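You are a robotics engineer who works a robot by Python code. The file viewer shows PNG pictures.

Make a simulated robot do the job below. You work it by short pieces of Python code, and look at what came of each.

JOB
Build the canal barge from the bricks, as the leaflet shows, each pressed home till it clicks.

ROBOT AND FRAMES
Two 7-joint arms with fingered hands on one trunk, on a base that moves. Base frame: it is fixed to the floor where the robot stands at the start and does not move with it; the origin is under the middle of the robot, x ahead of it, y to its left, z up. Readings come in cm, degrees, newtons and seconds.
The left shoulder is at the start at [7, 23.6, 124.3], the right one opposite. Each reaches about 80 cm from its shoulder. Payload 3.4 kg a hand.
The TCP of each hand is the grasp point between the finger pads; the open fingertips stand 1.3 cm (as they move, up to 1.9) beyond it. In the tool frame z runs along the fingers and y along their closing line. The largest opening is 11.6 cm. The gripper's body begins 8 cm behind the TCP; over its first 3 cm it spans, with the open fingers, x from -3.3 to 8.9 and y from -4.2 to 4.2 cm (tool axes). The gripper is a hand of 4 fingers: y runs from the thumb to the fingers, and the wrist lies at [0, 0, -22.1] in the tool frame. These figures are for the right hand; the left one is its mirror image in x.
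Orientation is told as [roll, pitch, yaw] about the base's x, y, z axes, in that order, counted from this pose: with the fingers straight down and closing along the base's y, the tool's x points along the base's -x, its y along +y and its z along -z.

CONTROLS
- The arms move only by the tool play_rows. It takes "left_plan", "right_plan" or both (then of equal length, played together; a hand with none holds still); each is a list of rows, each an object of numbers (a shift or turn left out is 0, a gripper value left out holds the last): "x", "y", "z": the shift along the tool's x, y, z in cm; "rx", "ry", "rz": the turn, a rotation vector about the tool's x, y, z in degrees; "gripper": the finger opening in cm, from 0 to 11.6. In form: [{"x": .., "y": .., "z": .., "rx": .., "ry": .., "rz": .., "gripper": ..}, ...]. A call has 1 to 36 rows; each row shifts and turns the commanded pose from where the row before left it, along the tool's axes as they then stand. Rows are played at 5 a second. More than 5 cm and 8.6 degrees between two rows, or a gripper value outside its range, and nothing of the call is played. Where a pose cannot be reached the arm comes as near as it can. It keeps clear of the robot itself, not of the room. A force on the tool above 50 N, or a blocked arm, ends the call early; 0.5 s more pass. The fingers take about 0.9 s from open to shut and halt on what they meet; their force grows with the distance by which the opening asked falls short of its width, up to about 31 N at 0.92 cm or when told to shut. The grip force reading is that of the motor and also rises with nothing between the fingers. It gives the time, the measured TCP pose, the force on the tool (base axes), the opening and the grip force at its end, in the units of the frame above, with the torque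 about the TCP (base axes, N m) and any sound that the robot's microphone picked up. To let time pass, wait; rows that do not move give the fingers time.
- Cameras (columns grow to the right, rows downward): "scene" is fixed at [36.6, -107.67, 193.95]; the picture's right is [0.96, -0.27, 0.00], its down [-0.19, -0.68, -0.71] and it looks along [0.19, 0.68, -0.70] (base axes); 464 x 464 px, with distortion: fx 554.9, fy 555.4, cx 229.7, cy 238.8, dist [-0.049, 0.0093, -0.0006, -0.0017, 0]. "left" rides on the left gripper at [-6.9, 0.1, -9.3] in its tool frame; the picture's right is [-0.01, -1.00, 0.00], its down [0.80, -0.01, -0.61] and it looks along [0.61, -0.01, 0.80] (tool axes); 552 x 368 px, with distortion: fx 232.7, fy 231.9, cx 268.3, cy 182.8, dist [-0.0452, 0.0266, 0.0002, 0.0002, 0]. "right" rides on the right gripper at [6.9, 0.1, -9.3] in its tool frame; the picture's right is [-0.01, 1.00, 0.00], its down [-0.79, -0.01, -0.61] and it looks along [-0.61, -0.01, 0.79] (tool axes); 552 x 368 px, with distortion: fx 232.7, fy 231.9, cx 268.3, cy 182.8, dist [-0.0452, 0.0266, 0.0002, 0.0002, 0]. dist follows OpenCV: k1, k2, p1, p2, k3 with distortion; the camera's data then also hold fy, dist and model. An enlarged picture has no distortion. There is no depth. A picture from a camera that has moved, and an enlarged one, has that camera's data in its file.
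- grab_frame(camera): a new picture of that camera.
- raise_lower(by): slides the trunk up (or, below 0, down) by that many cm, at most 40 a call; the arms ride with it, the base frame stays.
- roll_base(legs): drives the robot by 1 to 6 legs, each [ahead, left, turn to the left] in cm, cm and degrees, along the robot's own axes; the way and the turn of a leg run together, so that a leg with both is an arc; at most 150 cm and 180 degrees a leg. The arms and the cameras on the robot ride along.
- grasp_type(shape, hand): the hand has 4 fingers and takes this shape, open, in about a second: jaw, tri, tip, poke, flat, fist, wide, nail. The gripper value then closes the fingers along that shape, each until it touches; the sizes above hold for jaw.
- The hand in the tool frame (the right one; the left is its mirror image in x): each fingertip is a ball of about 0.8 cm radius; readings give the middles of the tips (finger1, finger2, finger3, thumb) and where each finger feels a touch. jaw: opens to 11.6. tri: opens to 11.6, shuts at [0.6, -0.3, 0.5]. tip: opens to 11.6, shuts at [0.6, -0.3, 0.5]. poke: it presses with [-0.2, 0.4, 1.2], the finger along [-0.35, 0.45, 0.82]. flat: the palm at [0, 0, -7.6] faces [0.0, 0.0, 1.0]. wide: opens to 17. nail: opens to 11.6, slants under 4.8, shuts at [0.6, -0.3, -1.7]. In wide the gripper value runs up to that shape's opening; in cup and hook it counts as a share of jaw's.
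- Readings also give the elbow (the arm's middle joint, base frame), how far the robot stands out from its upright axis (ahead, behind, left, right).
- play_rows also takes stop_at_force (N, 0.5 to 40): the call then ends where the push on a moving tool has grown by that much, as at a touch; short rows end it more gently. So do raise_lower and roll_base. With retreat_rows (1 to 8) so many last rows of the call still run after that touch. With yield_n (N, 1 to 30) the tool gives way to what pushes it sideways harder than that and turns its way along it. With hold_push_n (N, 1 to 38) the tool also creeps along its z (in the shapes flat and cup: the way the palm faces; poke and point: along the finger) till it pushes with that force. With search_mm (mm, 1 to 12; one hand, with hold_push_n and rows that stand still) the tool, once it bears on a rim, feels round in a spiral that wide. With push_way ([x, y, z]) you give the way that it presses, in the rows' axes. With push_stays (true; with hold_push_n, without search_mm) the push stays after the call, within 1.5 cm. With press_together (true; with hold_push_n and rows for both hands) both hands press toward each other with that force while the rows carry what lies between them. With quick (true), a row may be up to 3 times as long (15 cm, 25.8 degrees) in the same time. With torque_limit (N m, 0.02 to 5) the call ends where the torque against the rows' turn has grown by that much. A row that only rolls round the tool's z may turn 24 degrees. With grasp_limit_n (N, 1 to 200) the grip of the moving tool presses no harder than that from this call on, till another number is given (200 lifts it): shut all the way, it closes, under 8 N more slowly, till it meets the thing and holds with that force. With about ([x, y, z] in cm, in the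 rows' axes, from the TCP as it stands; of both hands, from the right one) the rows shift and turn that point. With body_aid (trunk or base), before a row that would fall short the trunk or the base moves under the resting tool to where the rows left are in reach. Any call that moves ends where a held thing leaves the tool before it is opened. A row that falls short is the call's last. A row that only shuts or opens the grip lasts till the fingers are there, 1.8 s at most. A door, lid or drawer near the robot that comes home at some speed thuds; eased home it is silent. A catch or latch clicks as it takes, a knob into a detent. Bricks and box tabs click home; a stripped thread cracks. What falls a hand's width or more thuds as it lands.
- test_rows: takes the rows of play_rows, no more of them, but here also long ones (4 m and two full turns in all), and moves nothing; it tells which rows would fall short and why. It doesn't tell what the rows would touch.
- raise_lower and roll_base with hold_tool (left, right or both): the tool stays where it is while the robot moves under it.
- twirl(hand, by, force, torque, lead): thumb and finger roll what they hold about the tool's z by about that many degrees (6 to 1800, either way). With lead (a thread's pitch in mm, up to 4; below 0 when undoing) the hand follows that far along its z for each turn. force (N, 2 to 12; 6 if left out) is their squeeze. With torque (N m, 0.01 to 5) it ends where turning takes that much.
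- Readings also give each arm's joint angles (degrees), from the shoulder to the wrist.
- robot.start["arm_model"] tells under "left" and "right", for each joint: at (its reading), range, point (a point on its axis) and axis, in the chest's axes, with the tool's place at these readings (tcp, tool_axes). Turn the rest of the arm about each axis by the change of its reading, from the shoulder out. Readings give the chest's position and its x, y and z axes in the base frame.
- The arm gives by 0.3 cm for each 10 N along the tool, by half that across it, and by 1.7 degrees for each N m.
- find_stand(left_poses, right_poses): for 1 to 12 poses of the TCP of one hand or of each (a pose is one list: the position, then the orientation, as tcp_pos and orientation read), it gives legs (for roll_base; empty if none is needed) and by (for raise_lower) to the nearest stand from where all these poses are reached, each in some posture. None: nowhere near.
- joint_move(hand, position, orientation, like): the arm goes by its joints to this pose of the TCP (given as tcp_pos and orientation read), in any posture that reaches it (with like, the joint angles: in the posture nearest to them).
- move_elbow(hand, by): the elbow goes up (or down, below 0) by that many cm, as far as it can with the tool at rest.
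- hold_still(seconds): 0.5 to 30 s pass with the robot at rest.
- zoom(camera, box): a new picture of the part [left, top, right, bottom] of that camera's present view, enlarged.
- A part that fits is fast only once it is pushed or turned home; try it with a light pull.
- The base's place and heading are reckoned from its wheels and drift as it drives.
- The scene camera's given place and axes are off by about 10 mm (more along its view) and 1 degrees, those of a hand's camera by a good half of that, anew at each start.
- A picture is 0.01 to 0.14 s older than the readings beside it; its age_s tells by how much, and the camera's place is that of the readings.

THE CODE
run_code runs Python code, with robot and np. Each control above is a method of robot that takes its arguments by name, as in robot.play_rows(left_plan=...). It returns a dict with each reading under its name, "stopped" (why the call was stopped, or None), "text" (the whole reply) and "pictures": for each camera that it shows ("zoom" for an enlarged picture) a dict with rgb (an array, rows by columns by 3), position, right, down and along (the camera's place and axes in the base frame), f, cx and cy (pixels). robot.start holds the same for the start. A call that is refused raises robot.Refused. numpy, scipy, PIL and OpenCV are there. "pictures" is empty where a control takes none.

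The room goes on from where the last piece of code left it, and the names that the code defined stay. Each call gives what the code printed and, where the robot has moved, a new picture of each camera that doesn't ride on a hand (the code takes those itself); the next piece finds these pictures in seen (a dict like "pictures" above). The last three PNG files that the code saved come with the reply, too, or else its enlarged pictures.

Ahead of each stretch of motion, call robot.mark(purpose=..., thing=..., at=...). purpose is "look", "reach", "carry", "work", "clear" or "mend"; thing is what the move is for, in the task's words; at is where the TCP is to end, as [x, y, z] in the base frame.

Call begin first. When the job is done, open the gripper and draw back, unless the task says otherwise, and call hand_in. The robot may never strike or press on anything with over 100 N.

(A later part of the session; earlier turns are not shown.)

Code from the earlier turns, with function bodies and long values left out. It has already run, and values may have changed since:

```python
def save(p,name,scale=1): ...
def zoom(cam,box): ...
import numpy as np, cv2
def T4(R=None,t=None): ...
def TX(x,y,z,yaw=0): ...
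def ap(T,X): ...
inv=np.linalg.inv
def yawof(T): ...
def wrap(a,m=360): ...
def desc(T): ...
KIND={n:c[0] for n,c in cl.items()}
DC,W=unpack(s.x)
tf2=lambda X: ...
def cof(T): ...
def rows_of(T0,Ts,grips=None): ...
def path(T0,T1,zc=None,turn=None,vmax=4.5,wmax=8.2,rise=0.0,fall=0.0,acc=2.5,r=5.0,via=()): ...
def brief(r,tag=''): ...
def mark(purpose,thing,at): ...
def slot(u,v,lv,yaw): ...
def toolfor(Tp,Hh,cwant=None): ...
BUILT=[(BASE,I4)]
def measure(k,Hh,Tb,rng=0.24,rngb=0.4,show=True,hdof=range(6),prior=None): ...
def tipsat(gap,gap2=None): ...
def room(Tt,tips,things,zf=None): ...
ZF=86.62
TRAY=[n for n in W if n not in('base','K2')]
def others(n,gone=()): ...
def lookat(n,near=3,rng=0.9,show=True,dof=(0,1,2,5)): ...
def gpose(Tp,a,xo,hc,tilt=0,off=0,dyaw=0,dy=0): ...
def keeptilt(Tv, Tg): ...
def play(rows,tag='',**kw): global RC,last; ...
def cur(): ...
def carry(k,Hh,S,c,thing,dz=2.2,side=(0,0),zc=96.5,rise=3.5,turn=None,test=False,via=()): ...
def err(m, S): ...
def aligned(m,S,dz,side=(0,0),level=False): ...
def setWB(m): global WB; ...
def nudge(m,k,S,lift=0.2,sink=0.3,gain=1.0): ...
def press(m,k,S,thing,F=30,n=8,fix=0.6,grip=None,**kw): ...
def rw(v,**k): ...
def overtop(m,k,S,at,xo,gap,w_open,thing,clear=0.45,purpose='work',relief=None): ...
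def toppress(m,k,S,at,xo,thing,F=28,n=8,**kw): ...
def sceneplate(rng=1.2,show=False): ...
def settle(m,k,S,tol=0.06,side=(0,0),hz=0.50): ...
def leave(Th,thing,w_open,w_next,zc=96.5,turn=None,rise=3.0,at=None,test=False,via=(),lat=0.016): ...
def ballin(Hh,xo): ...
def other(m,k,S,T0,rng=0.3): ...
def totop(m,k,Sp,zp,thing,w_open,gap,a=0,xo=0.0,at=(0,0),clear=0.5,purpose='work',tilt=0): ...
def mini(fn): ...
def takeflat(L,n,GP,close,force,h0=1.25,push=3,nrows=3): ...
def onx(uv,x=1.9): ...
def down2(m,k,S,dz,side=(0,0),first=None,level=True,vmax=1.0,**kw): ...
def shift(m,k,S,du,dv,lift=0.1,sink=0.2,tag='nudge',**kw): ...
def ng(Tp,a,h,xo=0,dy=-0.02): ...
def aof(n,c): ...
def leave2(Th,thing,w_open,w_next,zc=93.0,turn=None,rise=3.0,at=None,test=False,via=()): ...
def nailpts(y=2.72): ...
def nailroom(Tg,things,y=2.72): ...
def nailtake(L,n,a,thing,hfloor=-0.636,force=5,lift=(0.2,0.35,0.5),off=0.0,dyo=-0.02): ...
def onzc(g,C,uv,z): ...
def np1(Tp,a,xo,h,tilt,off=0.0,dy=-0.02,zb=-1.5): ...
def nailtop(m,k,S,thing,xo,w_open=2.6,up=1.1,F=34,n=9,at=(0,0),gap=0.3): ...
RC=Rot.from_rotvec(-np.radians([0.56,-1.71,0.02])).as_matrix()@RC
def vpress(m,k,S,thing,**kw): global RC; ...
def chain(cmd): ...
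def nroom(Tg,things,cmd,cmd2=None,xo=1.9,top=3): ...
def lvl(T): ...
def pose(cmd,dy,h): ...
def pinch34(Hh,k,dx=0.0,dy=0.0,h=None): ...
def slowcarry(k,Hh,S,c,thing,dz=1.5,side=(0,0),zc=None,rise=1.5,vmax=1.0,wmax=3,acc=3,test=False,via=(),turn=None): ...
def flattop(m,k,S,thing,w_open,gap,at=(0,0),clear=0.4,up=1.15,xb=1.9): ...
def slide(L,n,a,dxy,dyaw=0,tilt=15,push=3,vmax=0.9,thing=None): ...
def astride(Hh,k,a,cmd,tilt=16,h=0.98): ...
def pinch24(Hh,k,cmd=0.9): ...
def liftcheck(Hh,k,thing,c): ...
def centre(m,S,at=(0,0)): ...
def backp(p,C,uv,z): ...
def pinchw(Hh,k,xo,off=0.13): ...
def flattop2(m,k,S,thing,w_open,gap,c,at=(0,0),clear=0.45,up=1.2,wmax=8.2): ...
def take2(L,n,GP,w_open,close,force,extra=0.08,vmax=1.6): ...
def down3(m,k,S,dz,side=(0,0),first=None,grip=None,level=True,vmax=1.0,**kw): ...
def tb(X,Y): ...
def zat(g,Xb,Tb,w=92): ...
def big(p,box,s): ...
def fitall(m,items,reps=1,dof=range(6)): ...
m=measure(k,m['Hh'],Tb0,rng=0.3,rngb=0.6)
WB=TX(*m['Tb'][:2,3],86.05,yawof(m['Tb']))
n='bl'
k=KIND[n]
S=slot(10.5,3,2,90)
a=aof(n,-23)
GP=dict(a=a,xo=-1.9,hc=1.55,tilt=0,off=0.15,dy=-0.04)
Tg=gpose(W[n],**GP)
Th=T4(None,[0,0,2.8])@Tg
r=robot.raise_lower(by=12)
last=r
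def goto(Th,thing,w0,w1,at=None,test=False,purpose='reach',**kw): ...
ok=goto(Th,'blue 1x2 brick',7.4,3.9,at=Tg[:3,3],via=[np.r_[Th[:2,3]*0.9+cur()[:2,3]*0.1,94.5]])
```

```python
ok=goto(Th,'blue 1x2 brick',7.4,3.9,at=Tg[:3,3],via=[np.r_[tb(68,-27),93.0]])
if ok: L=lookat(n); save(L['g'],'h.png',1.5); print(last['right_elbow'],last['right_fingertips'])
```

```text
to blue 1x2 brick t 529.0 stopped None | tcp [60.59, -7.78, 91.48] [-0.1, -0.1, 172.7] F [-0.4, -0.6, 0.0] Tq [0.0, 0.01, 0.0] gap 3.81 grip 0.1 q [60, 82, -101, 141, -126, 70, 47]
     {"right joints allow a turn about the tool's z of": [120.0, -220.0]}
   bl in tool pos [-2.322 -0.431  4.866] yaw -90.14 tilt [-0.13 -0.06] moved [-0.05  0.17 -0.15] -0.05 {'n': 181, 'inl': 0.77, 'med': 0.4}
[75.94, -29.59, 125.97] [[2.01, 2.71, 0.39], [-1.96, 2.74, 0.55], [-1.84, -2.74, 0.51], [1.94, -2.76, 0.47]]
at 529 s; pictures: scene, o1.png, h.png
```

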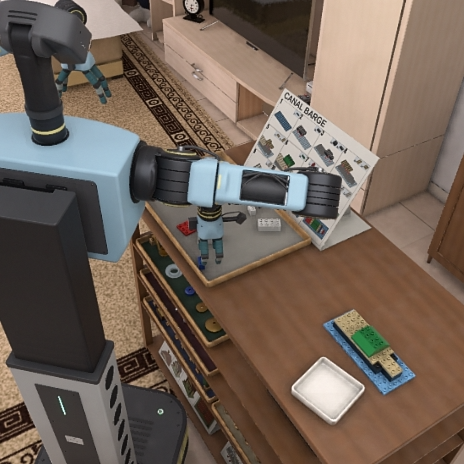

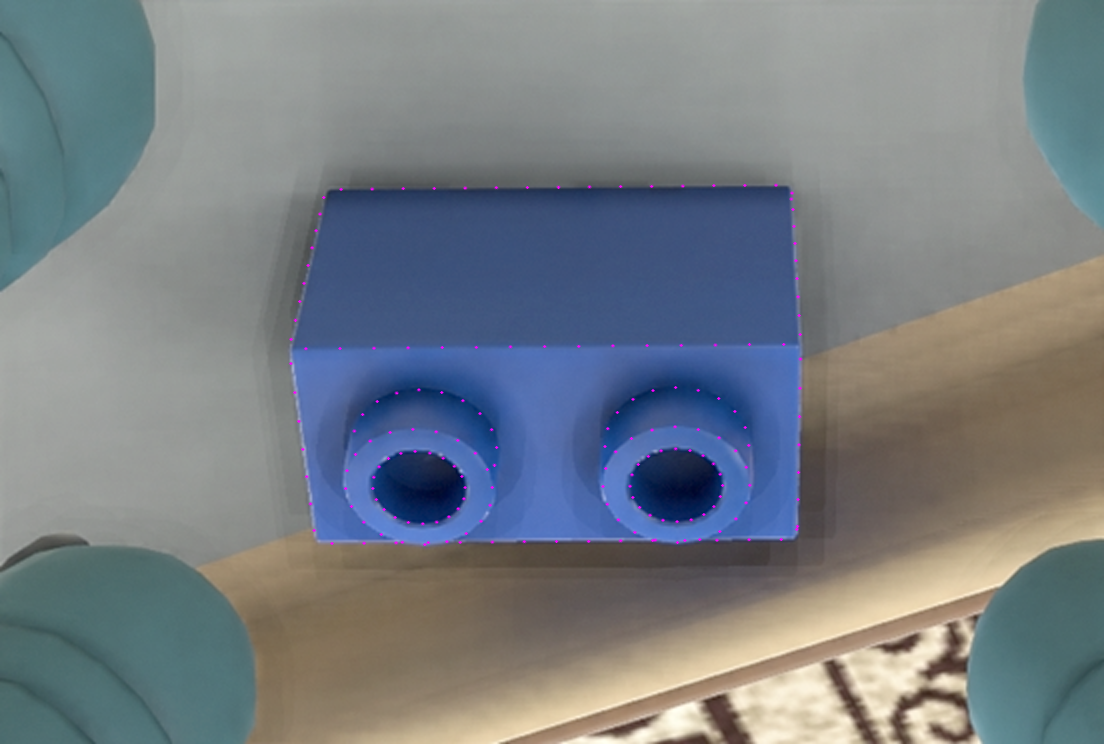

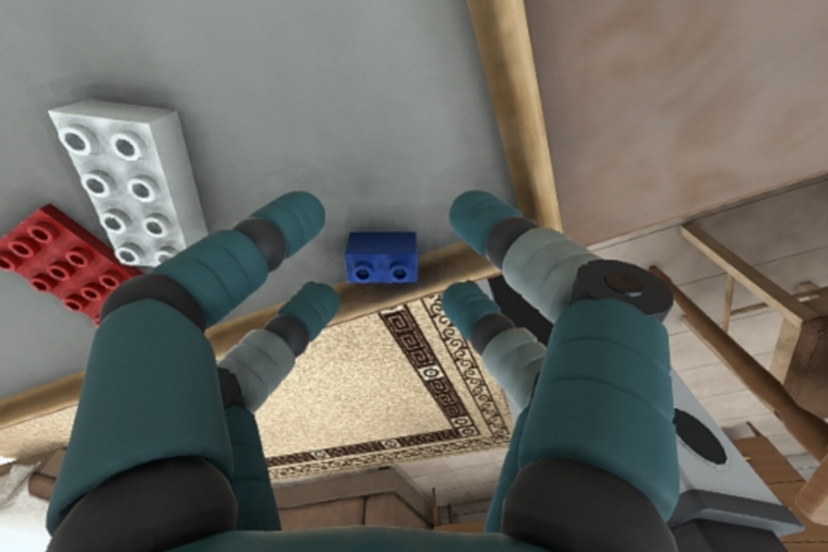

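```python
p=L['p']; sc=p['rgb'].shape[1]/1104
for uv,z in[((200,567),0),((310,528),0),((805,360),0),((1100,256),0),((520,736),1.65),((990,586),1.65),((520,736),1.3),((990,586),1.3),((900,460),0.8),((900,460),1.2),((900,530),1.65)]:
    X=backp(p,L['C'],np.array(uv)*sc,L['T'][2,3]+z); print(uv,z,tf2(X),ap(inv(L['T']),X).round(2))
Tg=gpose(L['T'],**GP); print(ap(inv(L['T'])@Tg,last['right_fingertips']).round(2), tf2(L['T'][:3,3]))
ps=zoom('scene',[180,235,240,295]); save(ps,'s2.png',2)
```

```text
(200, 567) 0 [[ 53.14 -18.77  86.49]] [2.88 2.55 0.  ]
(310, 528) 0 [[ 53.15 -19.73  86.49]] [2.   2.18 0.  ]
(805, 360) 0 [[ 53.11 -23.71  86.49]] [-1.7   0.68  0.  ]
(1100, 256) 0 [[ 53.12 -25.91  86.49]] [-3.72 -0.18  0.  ]
(520, 736) 1.65 [[ 51.97 -21.01  88.14]] [0.36 2.76 1.65]
(990, 586) 1.65 [[ 51.98 -24.55  88.14]] [-2.9   1.4   1.65]
(520, 736) 1.3 [[ 51.68 -20.85  87.79]] [0.4 3.1 1.3]
(990, 586) 1.3 [[ 51.68 -24.48  87.79]] [-2.95  1.7   1.3 ]
(900, 460) 0.8 [[ 52.59 -24.19  87.29]] [-2.33  0.97  0.8 ]
(900, 460) 1.2 [[ 52.89 -24.27  87.69]] [-2.29  0.66  1.2 ]
(900, 530) 1.65 [[ 52.68 -24.16  88.14]] [-2.27  0.9   1.65]
[[-2.67 -4.06  1.59]
 [-2.7  -0.09  1.43]
 [ 2.78 -0.21  1.47]
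 [ 2.8  -3.99  1.51]] [[ 54.39 -22.41  86.49]]
at 529 s; pictures: s2.png
```

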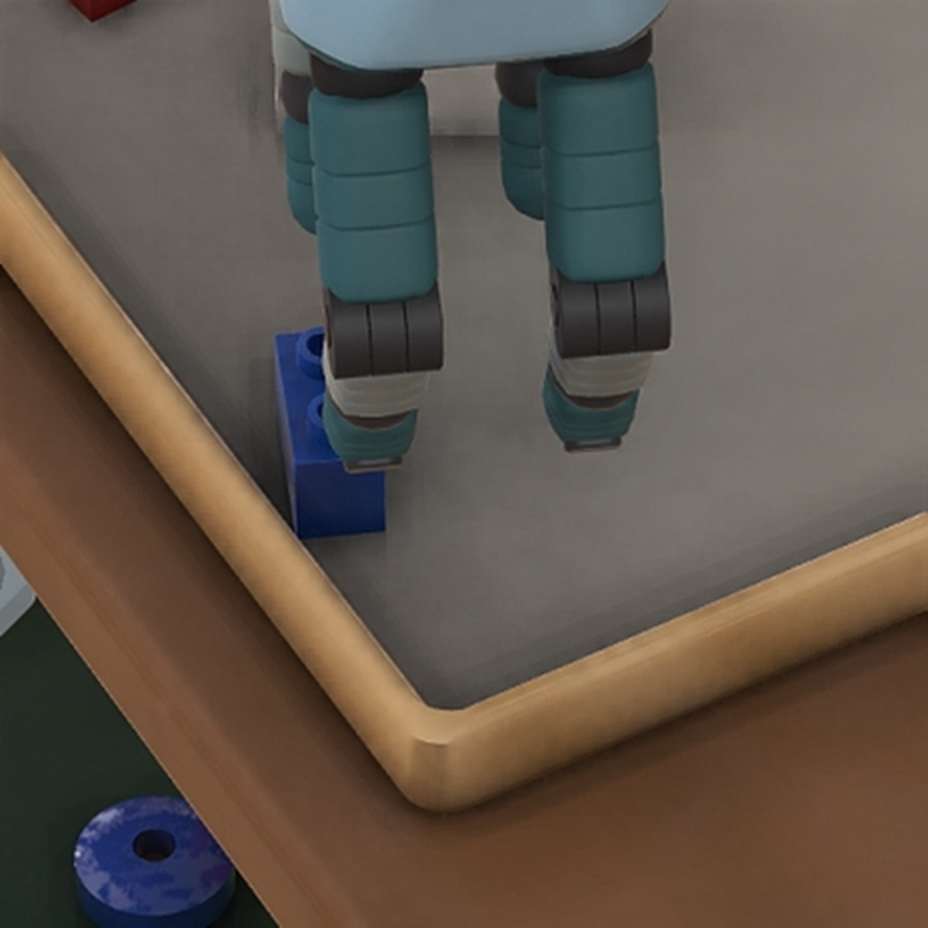

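```python
for dyw in(-6.5,6.5):
    GP=dict(a=a,xo=-1.9,hc=1.52,tilt=0,off=0.17,dy=-0.17,dyaw=dyw); B_=ap(inv(L['T'])@gpose(L['T'],**GP),last['right_fingertips'])
    print(dyw,B_.round(2).tolist())
    if B_[1,1]<B_[2,1]: GPb=dict(GP)
GP=GPb; print(GP)
Hh=take2(L,n,GP,None,1.0,8,extra=0.0,vmax=1.2)
```

```text
-6.5 [[-2.08, -4.36, 1.56], [-2.56, -0.42, 1.4], [2.9, 0.08, 1.44], [3.35, -3.67, 1.48]]
6.5 [[-2.97, -3.75, 1.56], [-2.55, 0.2, 1.4], [2.89, -0.54, 1.44], [2.48, -4.3, 1.48]]
{'a': 270, 'xo': -1.9, 'hc': 1.52, 'tilt': 0, 'off': 0.17, 'dy': -0.17, 'dyaw': -6.5}
take bl t 535.5 stopped None | tcp [60.36, -6.57, 88.58] [-0.3, -0.1, 179.2] F [0.6, 0.2, 0.6] Tq [0.02, 0.0, 0.04] gap 1.52 grip 7.7 q [64, 76, -109, 135, -128, 66, 43]
     {'right_touch': [None, [-1.75, 1.65, 0.51], [-1.84, -1.55, 0.52], None], "right joints allow a turn about the tool's z of": [130.0, -220.0]}
  held pos [-1.956  0.029  1.984] yaw -85.39 tilt [0.09 0.13] {'n': 145, 'inl': 0.91, 'med': 0.25} tips [[1.91, 0.6, 0.09], [-1.9, 2.04, 0.46], [-1.94, -2.14, 0.59], [1.83, -0.69, 0.23]]
  ball [ 0.08 -0.    1.42]
at 536 s; pictures: scene, o1.png, h.png
```

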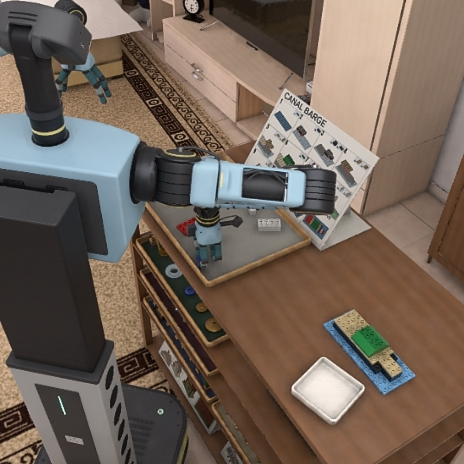

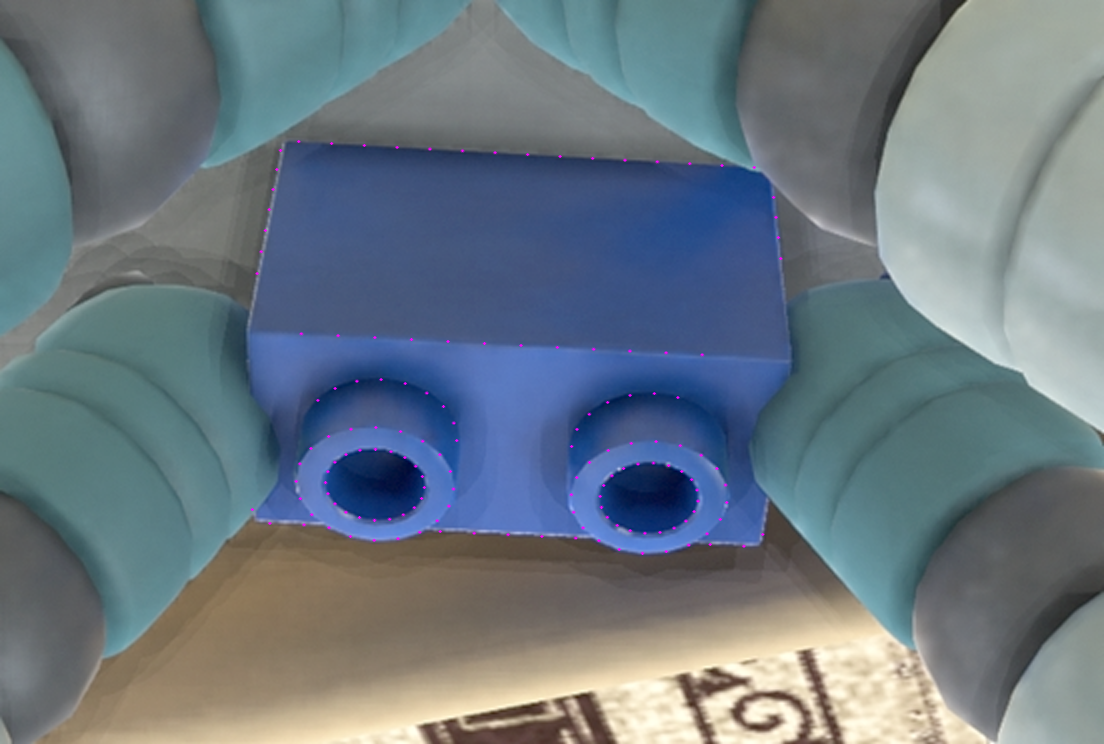

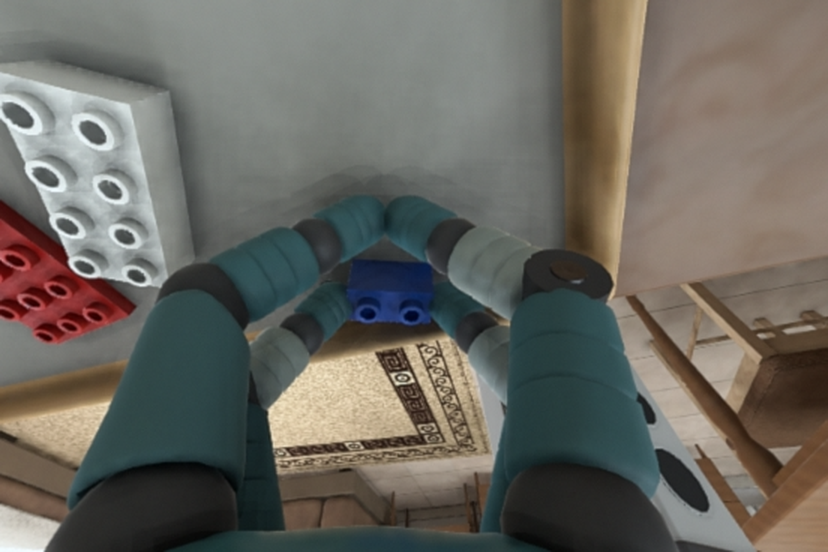

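```python
TRAY.remove(n); T_,info=sceneplate(rng=0.6)
def carryv(k,Hh,S,c,thing,via,dz=2.0,side=(0,0),up=2.5,ztop=None,turn=None,test=False,vmax=4.2,rngb=0.6):
    T0=cur(); T1=toolfor(WB@TX(side[0],side[1],dz)@S,Hh,c)
    if turn is not None: turn=turn+wrap(wrap(yawof(T1)-yawof(T0))-turn)
    V=[T0[:3,3]+[0,0,up]]+list(via)+([np.r_[T1[:2,3],ztop]] if ztop else [])
    Ts=path(T0,T1,via=V,turn=turn,vmax=vmax,r=2.0); rows=rows_of(T0,Ts); t=robot.test_rows(right_plan=rows)['text'].split('\n')[0]
    if test or not t.startswith('every row'):
        print(len(rows),t); print([(tf2((T@Hh)[:3,3]).round(1).tolist()[0],round(cof(T))) for T in Ts]); return None
    mark('carry',thing,T1[:3,3]-[0,0,dz]); r=play(rows,'carry')
    if r['stopped']: return None
    m=measure(k,Hh,WB,rngb=rngb); print('  error',desc(err(m,S))); return m
VV=[np.r_[tb(66,-24),92.6],np.r_[tb(74,-45),95.0]]
carryv(k,Hh,S,-92.5,'blue 1x2 brick',VV,dz=1.7,side=(0.1,0),up=3.3,ztop=94.8,test=True)
```

```text
plate in scene [[ 74.94 -66.28  86.05]] -75.73 [ 0.02 -0.09] 0.0 0.97
18 every row is in reach
[([54.5, -21.9, 87.1], -17), ([55.4, -22.0, 89.4], -20), ([59.4, -22.4, 90.2], -24), ([63.2, -23.9, 90.6], -29), ([65.8, -26.9, 91.1], -33), ([67.4, -30.6, 91.5], -38), ([69.0, -34.3, 91.9], -42), ([70.5, -38.0, 92.4], -47), ([71.9, -41.8, 92.7], -51), ([72.8, -45.7, 92.9], -56), ([73.2, -49.8, 93.0], -61), ([73.5, -53.8, 92.9], -65), ([73.8, -57.8, 92.9], -70), ([74.1, -61.9, 92.9], -74), ([74.4, -66.0, 92.8], -79), ([74.6, -70.0, 92.6], -83), ([74.8, -71.9, 91.4], -86), ([74.8, -71.9, 91.0], -87)]
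at 536 s; pictures: scene, 1182_zoom.png
```

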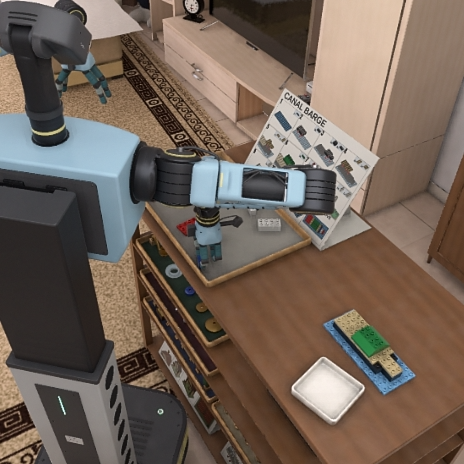

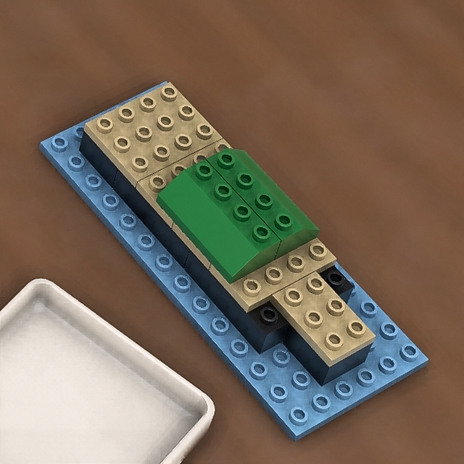

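```python
m=carryv(k,Hh,S,-92.5,'blue 1x2 brick',VV,dz=1.7,side=(0.1,0),up=3.3,ztop=95.0); save(m['g'],'h.png',1.5)
```

```text
carry t 539.9 stopped None | tcp [92.09, -50.98, 92.82] [0.3, 0.0, 109.0] F [0.2, 1.4, 0.4] Tq [-0.02, 0.01, 0.04] gap 1.51 grip 7.9 q [84, 124, -121, 64, -70, 60, -22]
     {'right_touch': [None, [-1.84, 1.57, 0.51], [-1.97, -1.56, 0.5], None], "right joints allow a turn about the tool's z of": [220.0, -140.0]}
  held pos [-1.939  0.022  1.99 ] yaw -85.89 tilt [0.07 0.09] {'n': 145, 'inl': 0.82, 'med': 0.33} | plate pos [ 90.032 -43.417  86.017] yaw -75.76 tilt [-0.12 -0.04] {'n': 2443, 'inl': 0.95, 'med': 0.24}
  error pos [0.315 0.073 1.634] yaw 0.59 tilt [0.26 0.26]
at 540 s; pictures: scene, o1.png, h.png
```

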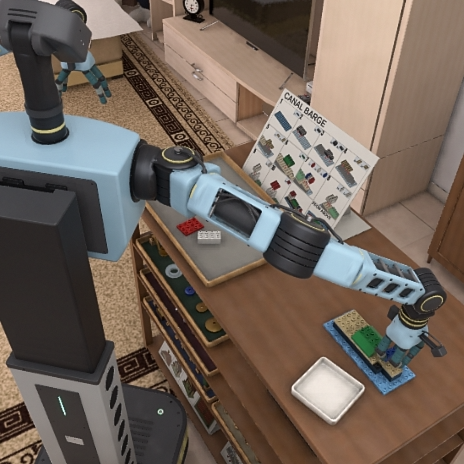

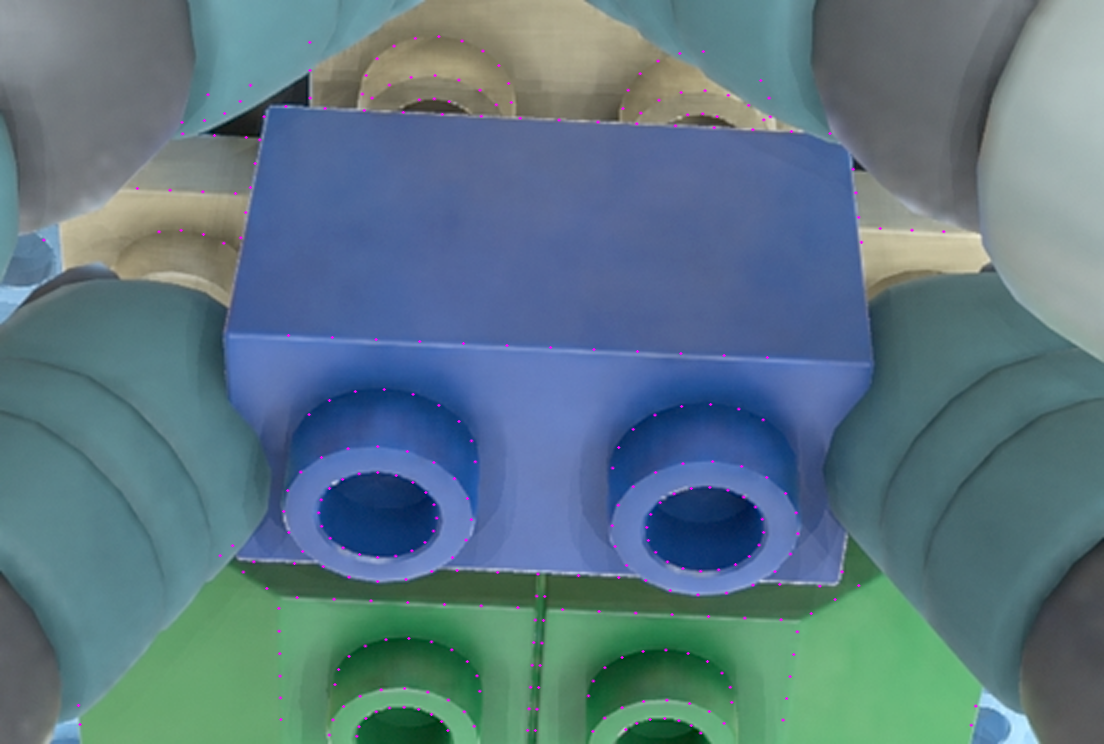

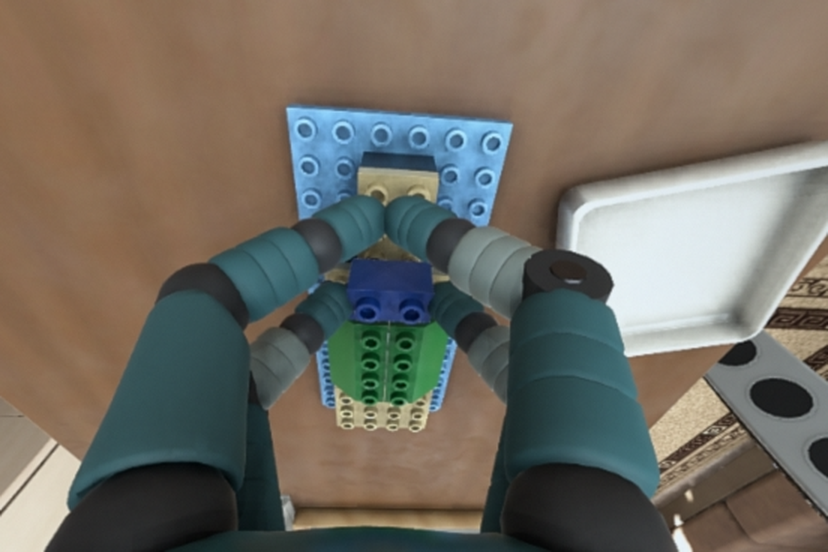

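```python
m=down3(m,k,S,0.62,first=(1.1,(0.03,0)),grip=0.0,grasp_limit_n=15,vmax=0.8); print(ballin(m['Hh'],-1.9))
```

```text
lower t 541.0 stopped None | tcp [92.16, -50.76, 92.03] [-0.4, 0.2, 108.4] F [0.1, -0.8, 1.1] Tq [-0.01, 0.01, 0.01] gap 1.52 grip 15.4 q [85, 124, -123, 64, -70, 58, -21]
     {'right_touch': [None, [-1.84, 1.68, 0.5], [-1.88, -1.66, 0.55], None], "right joints allow a turn about the tool's z of": [220.0, -150.0]}
  held pos [-1.941  0.024  1.968] yaw -86.25 tilt [0.07 0.1 ] {'n': 139, 'inl': 0.83, 'med': 0.32} | plate pos [ 89.818 -43.489  86.035] yaw -75.78 tilt [ 0.01 -0.03] {'n': 2398, 'inl': 0.94, 'med': 0.25}
  error pos [-0.016  0.118  0.833] yaw 0.51 tilt [ 0.07 -0.22] tips [[1.85, 0.43, -0.06], [-1.9, 2.04, 0.46], [-1.94, -2.14, 0.59], [1.9, -0.61, 0.11]]
[0.08 0.01 1.4 ]
at 542 s; pictures: scene, o1.png
```

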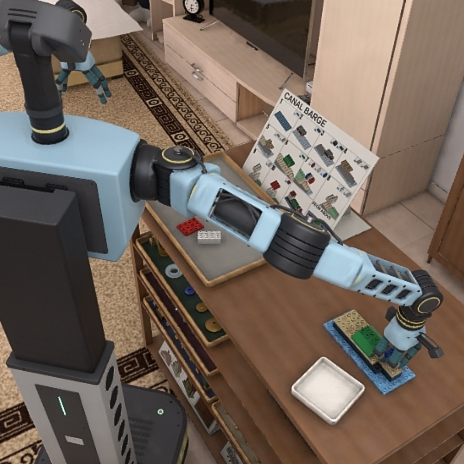

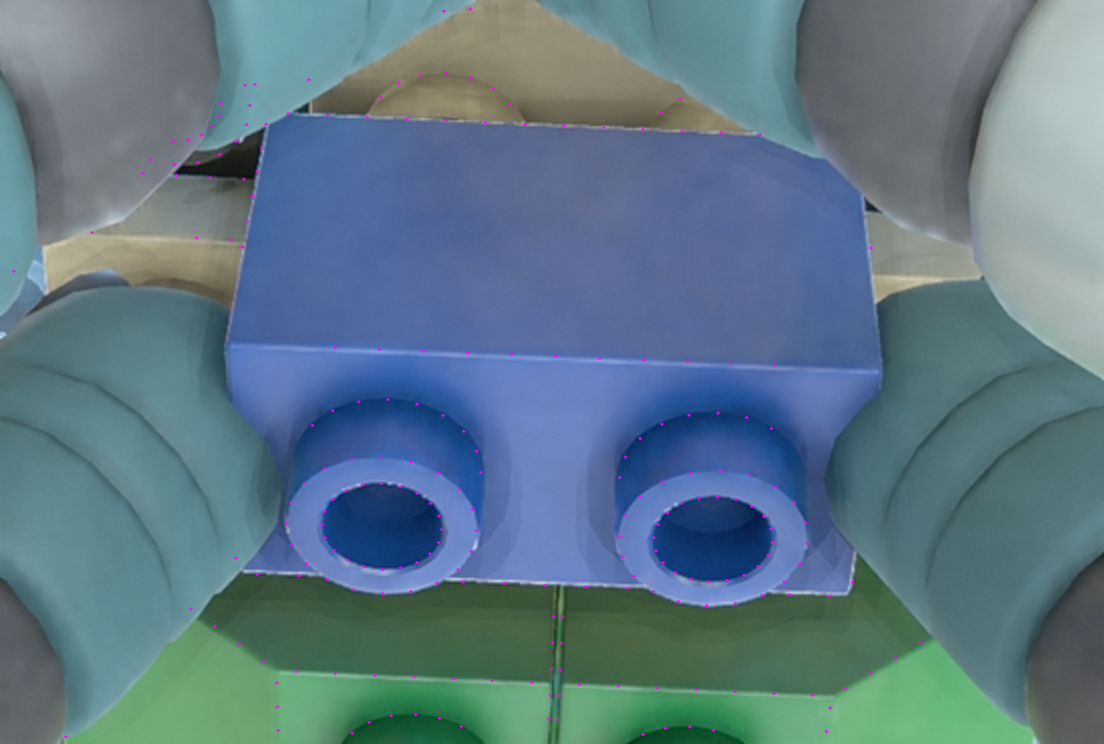

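```python
def setin(m,k,S,zt=0.40,gain=1.0,side=(0,0),tag='set in',**kw):
    "the last small correction first, then straight down to zt"
    E=err(m,S); Tv=m['Tv']; T1=aligned(m,S,max(E[2,3]-0.35*(E[2,3]-zt),0.5 if E[2,3]>0.5 else E[2,3]),side); T2=aligned(m,S,zt,side)
    Tm=T4(T1[:3,:3],0.4*Tv[:3,3]+0.6*T1[:3,3])
    r=play(rows_of(Tv,[Tm,T1,T4(T1[:3,:3],0.4*T1[:3,3]+0.6*T2[:3,3]),T2]),tag,**kw)
    m=measure(k,m['Hh'],m['Tb']); print('  error',desc(err(m,S))); return m
def isin(m,S,tol=0.055,z=0.46):
    E=err(m,S); return m['ok'] and max(abs(E[0,3]),abs(E[1,3]))<tol and E[2,3]<z
m=setin(m,k,S,0.40)
if isin(m,S): m=press(m,k,S,'blue 1x2 brick',F=20,n=8,fix=False); print(m['click'],ballin(m['Hh'],-1.9))
```

```text
set in t 545.9 stopped None | tcp [91.86, -50.85, 91.64] [-0.3, 0.1, 108.0] F [-0.3, 0.9, 1.2] Tq [0.05, 0.0, -0.06] gap 1.53 grip 14.8 q [85, 124, -124, 64, -69, 57, -21]
     {'right_touch': [None, [-1.81, 1.62, 0.47], [-1.91, -1.58, 0.55], None], "right joints allow a turn about the tool's z of": [220.0, -150.0]}
  held pos [-1.945  0.014  1.946] yaw -86.09 tilt [0.39 0.27] {'n': 140, 'inl': 0.89, 'med': 0.34} | plate pos [ 89.801 -43.6    86.075] yaw -76.27 tilt [-0.14 -0.02] {'n': 2391, 'inl': 0.95, 'med': 0.25}
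  error pos [ 0.056 -0.005  0.414] yaw 0.20 tilt [ 0.42 -0.38]
at 547 s; pictures: scene, o1.png
```

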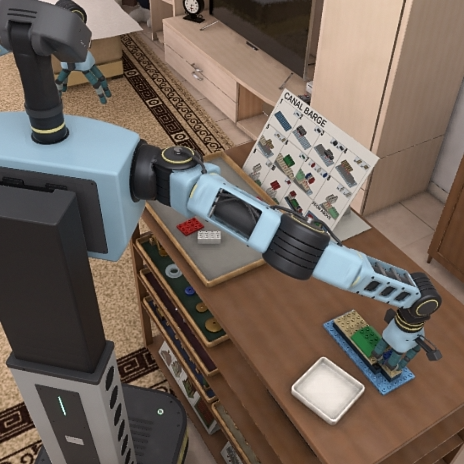

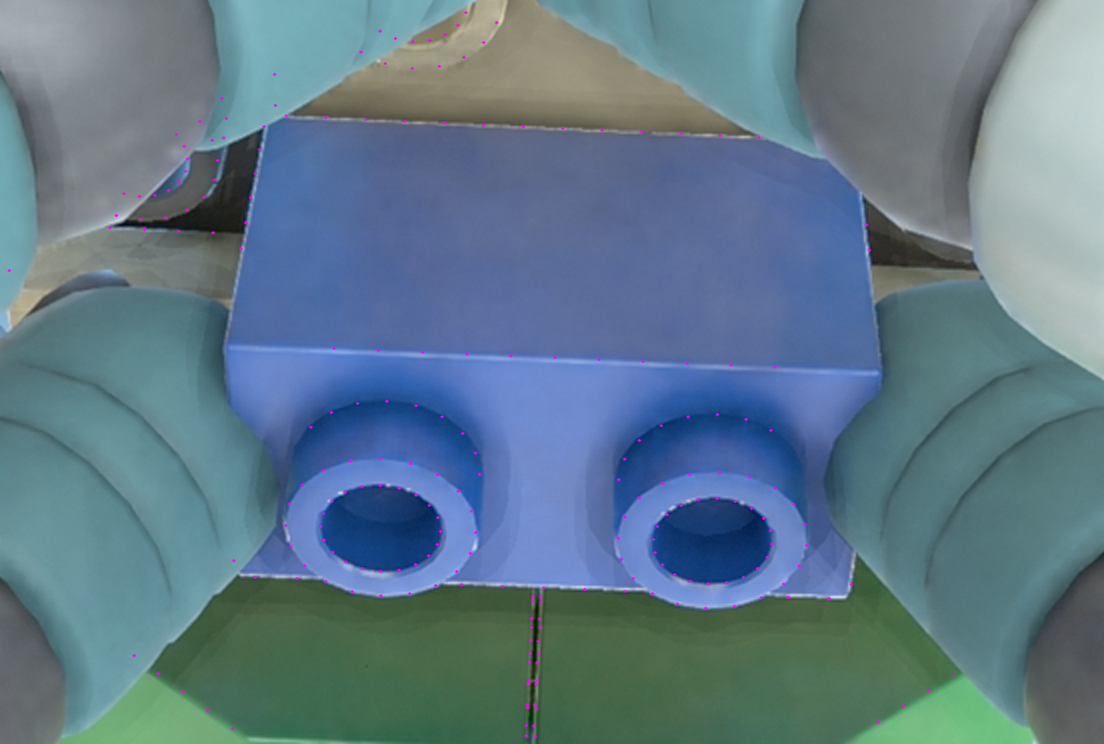

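```python
m=press(m,k,S,'blue 1x2 brick',F=20,n=8,fix=False); print(m['click'],ballin(m['Hh'],-1.9))
```

```text
press t 549.6 stopped None | tcp [91.63, -50.85, 91.03] [-0.4, -0.2, 107.8] F [1.0, 0.3, 19.1] Tq [0.32, 0.08, -0.01] gap 1.6 grip 15.0 q [88, 123, -127, 62, -68, 57, -23]
     {'right_mean force': [0.59, -0.14, 12.68], 'right_touch': [None, [-1.82, 1.5, 0.38], [-1.93, -1.58, 0.34], None], "right joints allow a turn about the tool's z of": [220.0, -150.0], 'heard': 'click'}
  held pos [-1.938 -0.01   1.748] yaw -86.23 tilt [ 0.03 -0.22] {'n': 136, 'inl': 0.92, 'med': 0.25} | plate pos [ 89.682 -43.495  86.078] yaw -76.24 tilt [-0.1  -0.06] {'n': 2395, 'inl': 0.94, 'med': 0.24}
  error pos [ 0.038 -0.003  0.069] yaw 0.31 tilt [ 0.4 -0. ] tips [[1.85, 0.43, -0.06], [-1.91, 1.96, 0.44], [-1.95, -2.07, 0.35], [1.9, -0.61, 0.11]]
True [0.04 0.02 1.31]
at 551 s; pictures: scene, o1.png
```

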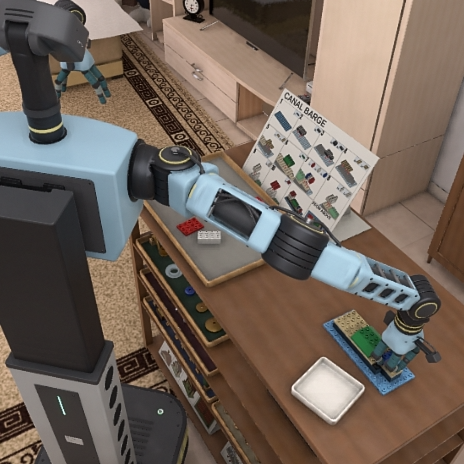

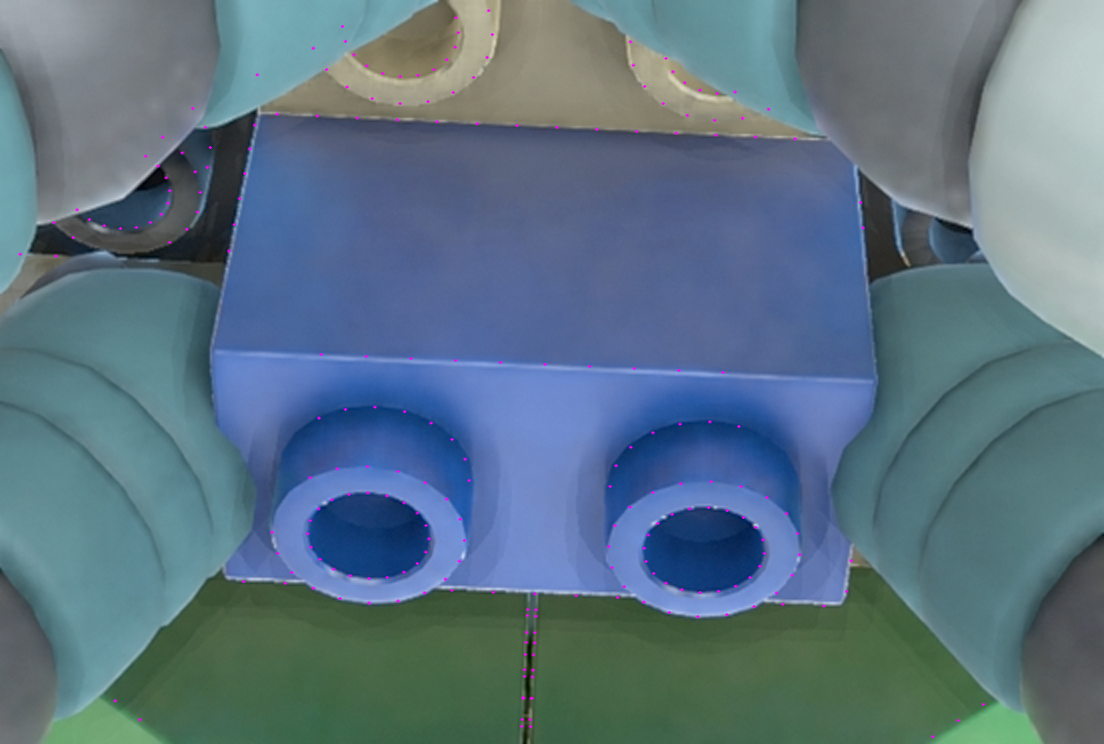

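```python
BUILT.append((k,S)); setWB(m)
n='wh'; k=KIND[n]; S=slot(11.5,3,2,90); a=aof(n,162)
for dyw in(0,-6,-10):
    GP=dict(a=a,xo=-1.9,hc=1.5,tilt=0,off=0,dy=-0.04,dyaw=dyw); Tg=gpose(W[n],**GP); Th=T4(None,[0,0,3.0])@Tg
    print(dyw,cof(Tg),room(Tg,tipsat(4.1),others(n),ZF)); rows=leave(Th,'white 1x2 brick',4.1,4.1,zc=95,rise=2.0,at=Tg[:3,3],turn=-110,test=True)
```

```text
0 162.4470477587135 [(1.13, 'Wb'), (1.23, 're')]
20 every row is in reach
right fingertips at the last pose, as now bent (base frame): [[74.4, 11.0, 91.5], [78.3, 12.3, 91.2], [78.1, 8.2, 91.2], [74.4, 9.9, 91.5]]
-6 168.4470477587135 [(1.12, 'Wb'), (1.57, 're')]
20 every row is in reach
right fingertips at the last pose, as now bent (base frame): [[74.4, 10.6, 91.6], [78.0, 12.3, 91.2], [78.3, 8.2, 91.2], [74.4, 9.5, 91.5]]
-10 172.44704775871344 [(1.18, 'Wb'), (1.8, 're')]
20 every row is in reach
right fingertips at the last pose, as now bent (base frame): [[74.4, 10.3, 91.6], [77.9, 12.3, 91.2], [78.5, 8.3, 91.2], [74.5, 9.2, 91.5]]
at 554 s; pictures: scene
```

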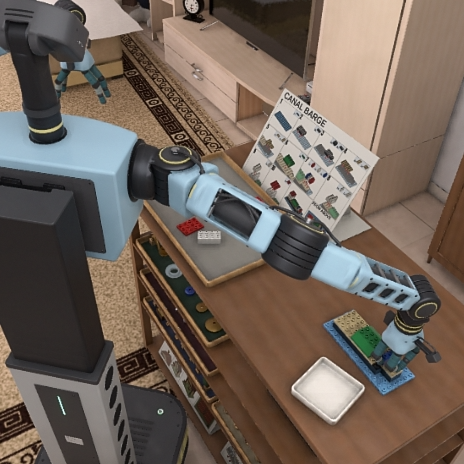

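```python
GP=dict(a=a,xo=-1.9,hc=1.52,tilt=0,off=0,dy=-0.04,dyaw=-2); Tg=gpose(W[n],**GP); Th=T4(None,[0,0,3.0])@Tg
r=leave(Th,'white 1x2 brick',4.2,4.2,zc=95,rise=2.0,at=Tg[:3,3],turn=-110)
if r is None: L=lookat(n); save(L['g'],'h.png',1.5); print(last['right_elbow'],last['right_fingertips'])
```

```text
to white 1x2 brick t 562.1 stopped None | tcp [76.15, 10.2, 91.75] [0.1, 0.0, 0.0] F [0.1, -0.5, -0.7] Tq [-0.02, 0.03, 0.0] gap 4.25 grip 0.1 q [28, 39, -28, 87, -134, 98, 173]
     {"right joints allow a turn about the tool's z of": [20.0, -350.0]}
   wh in tool pos [-2.224  0.454  5.22 ] yaw 91.82 tilt [-0.02  0.09] moved [ 0.48  0.29 -0.04] 0.2 {'n': 180, 'inl': 0.82, 'med': 0.3}
[69.63, -18.45, 112.31] [[1.88, 2.82, 0.56], [-1.82, 2.97, 0.45], [-1.89, -2.86, 0.36], [1.9, -2.99, 0.41]]
at 562 s; pictures: scene, o1.png, h.png
```

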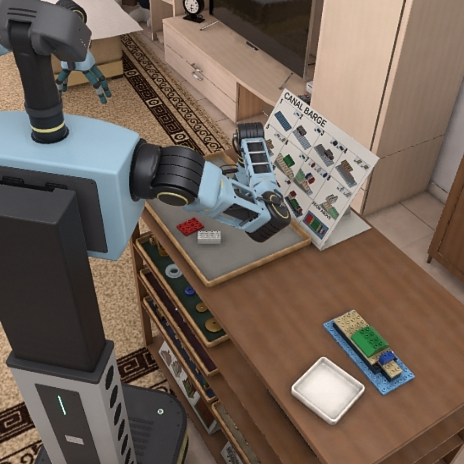

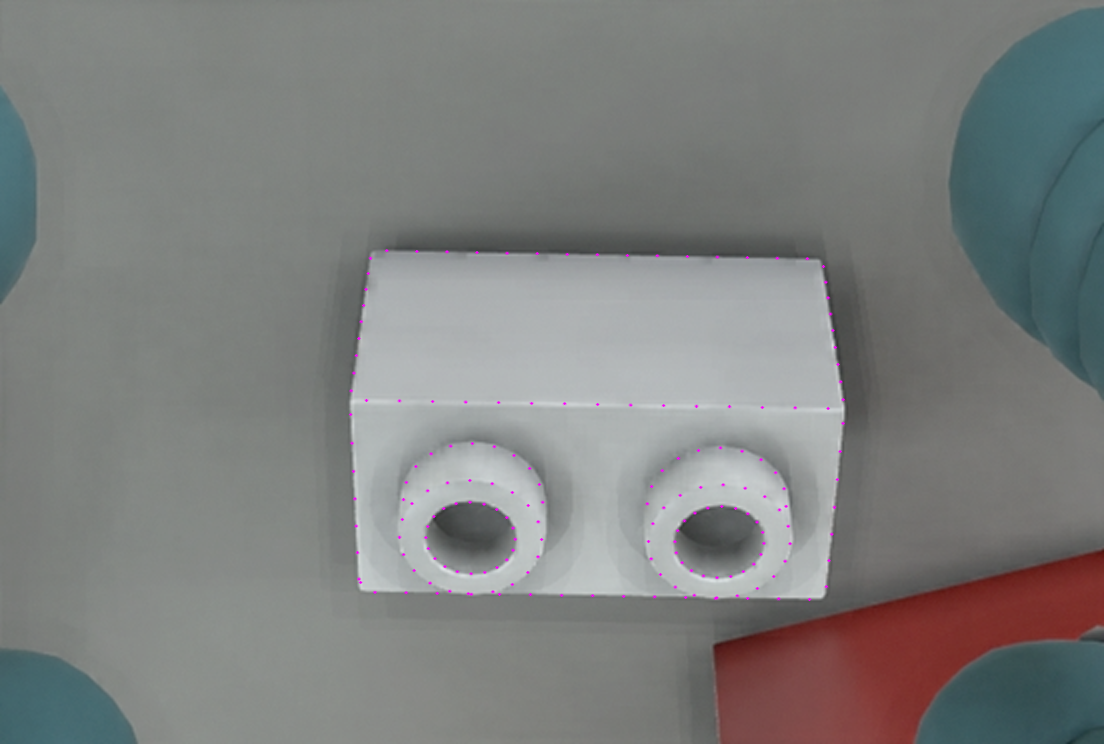

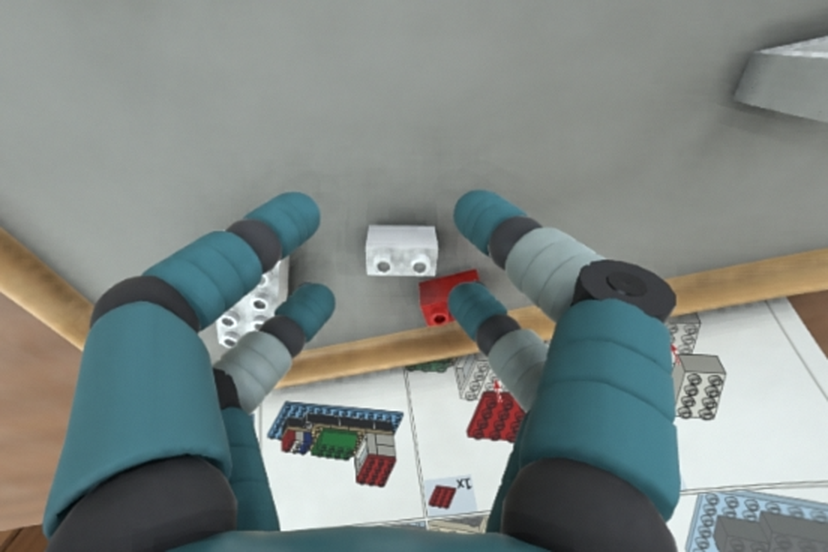

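```python
GP['dyaw']=-3.5; Tg=keeptilt(T4(RC,L['Tv'][:3,3]),gpose(L['T'],**GP))
t=robot.test_rows(right_plan=rows_of(T4(RC,L['Tv'][:3,3]),[Tg]))['text']; print(t)
if t.startswith('every'): Hh=take2(L,n,GP,None,1.0,8,extra=0.0,vmax=1.4)
```

```text
every row is in reach
right fingertips at the last pose, as now bent (base frame): [[74.6, 13.5, 87.8], [78.4, 13.8, 87.9], [78.6, 7.9, 87.9], [74.8, 7.7, 87.9]]
take wh t 568.3 stopped None | tcp [76.56, 10.52, 88.44] [0.2, 0.1, 1.6] F [-0.3, -0.6, 0.5] Tq [0.05, 0.02, 0.0] gap 1.73 grip 8.0 q [28, 38, -30, 82, -136, 92, 169]
     {'right_touch': [None, [-1.8, 1.55, 0.53], [-1.92, -1.52, 0.51], None], "right joints allow a turn about the tool's z of": [20.0, -350.0]}
  held pos [-1.826  0.083  1.85 ] yaw 92.48 tilt [0.18 0.3 ] {'n': 147, 'inl': 0.86, 'med': 0.3} tips [[1.9, 0.5, 0.06], [-1.93, 2.27, 0.51], [-1.87, -2.08, 0.55], [1.96, -0.93, 0.21]]
  ball [ 0.01 -0.1   1.28]
at 569 s; pictures: scene, o1.png, h.png
```

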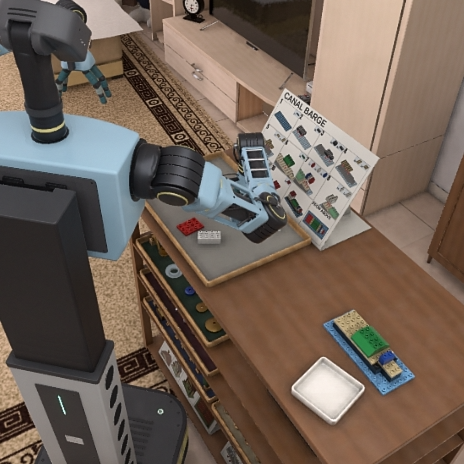

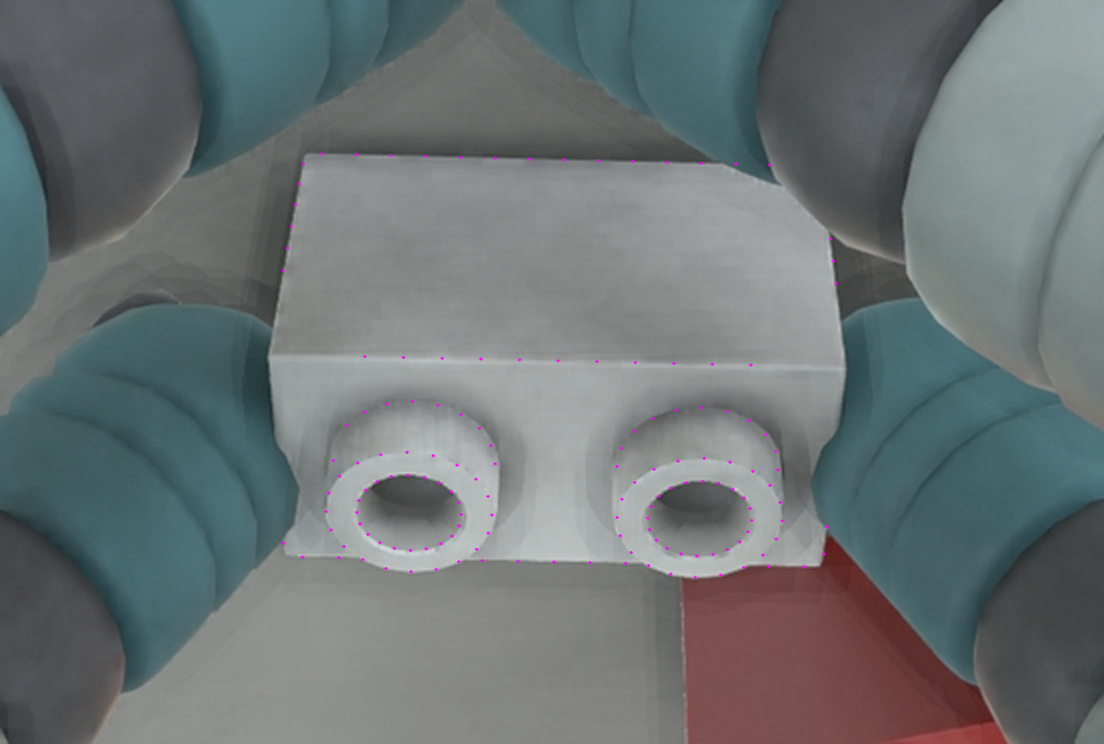

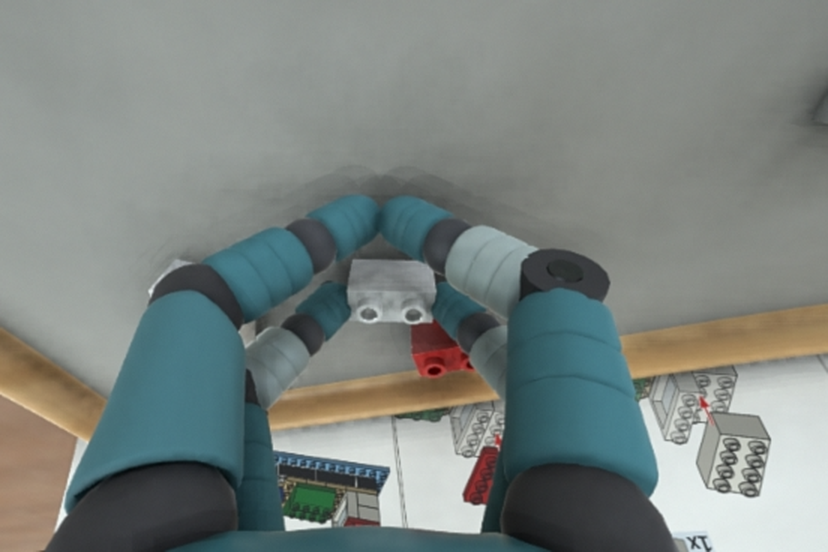

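```python
TRAY.remove(n); T_,info=sceneplate(rng=0.6)
m=carry(k,Hh,S,-92.5,'white 1x2 brick',dz=2.6,side=(0.3,0),zc=95.0,rise=2.6,turn=100)
```

```text
plate in scene [[ 74.79 -66.3   86.06]] -76.21 [-0.01 -0.28] -0.22 0.97
carry t 578.2 stopped None | tcp [92.07, -52.53, 93.86] [0.4, 0.3, 106.5] F [-0.5, -0.1, 0.0] Tq [-0.01, 0.0, 0.02] gap 1.72 grip 8.3 q [-52, 43, 76, 62, -121, 89, -25]
     {'right_touch': [None, [-1.77, 1.63, 0.51], [-1.94, -1.52, 0.49], None], "right joints allow a turn about the tool's z of": [210.0, -140.0]}
  held pos [-1.846  0.083  1.862] yaw 91.99 tilt [0.19 0.27] {'n': 146, 'inl': 0.84, 'med': 0.37} | plate pos [ 89.863 -43.539  86.092] yaw -76.30 tilt [-0.1 -0. ] {'n': 2541, 'inl': 0.92, 'med': 0.27}
  error pos [ 0.122 -0.148  2.73 ] yaw 0.80 tilt [-0.01  0.23]
at 579 s; pictures: scene, o1.png
```

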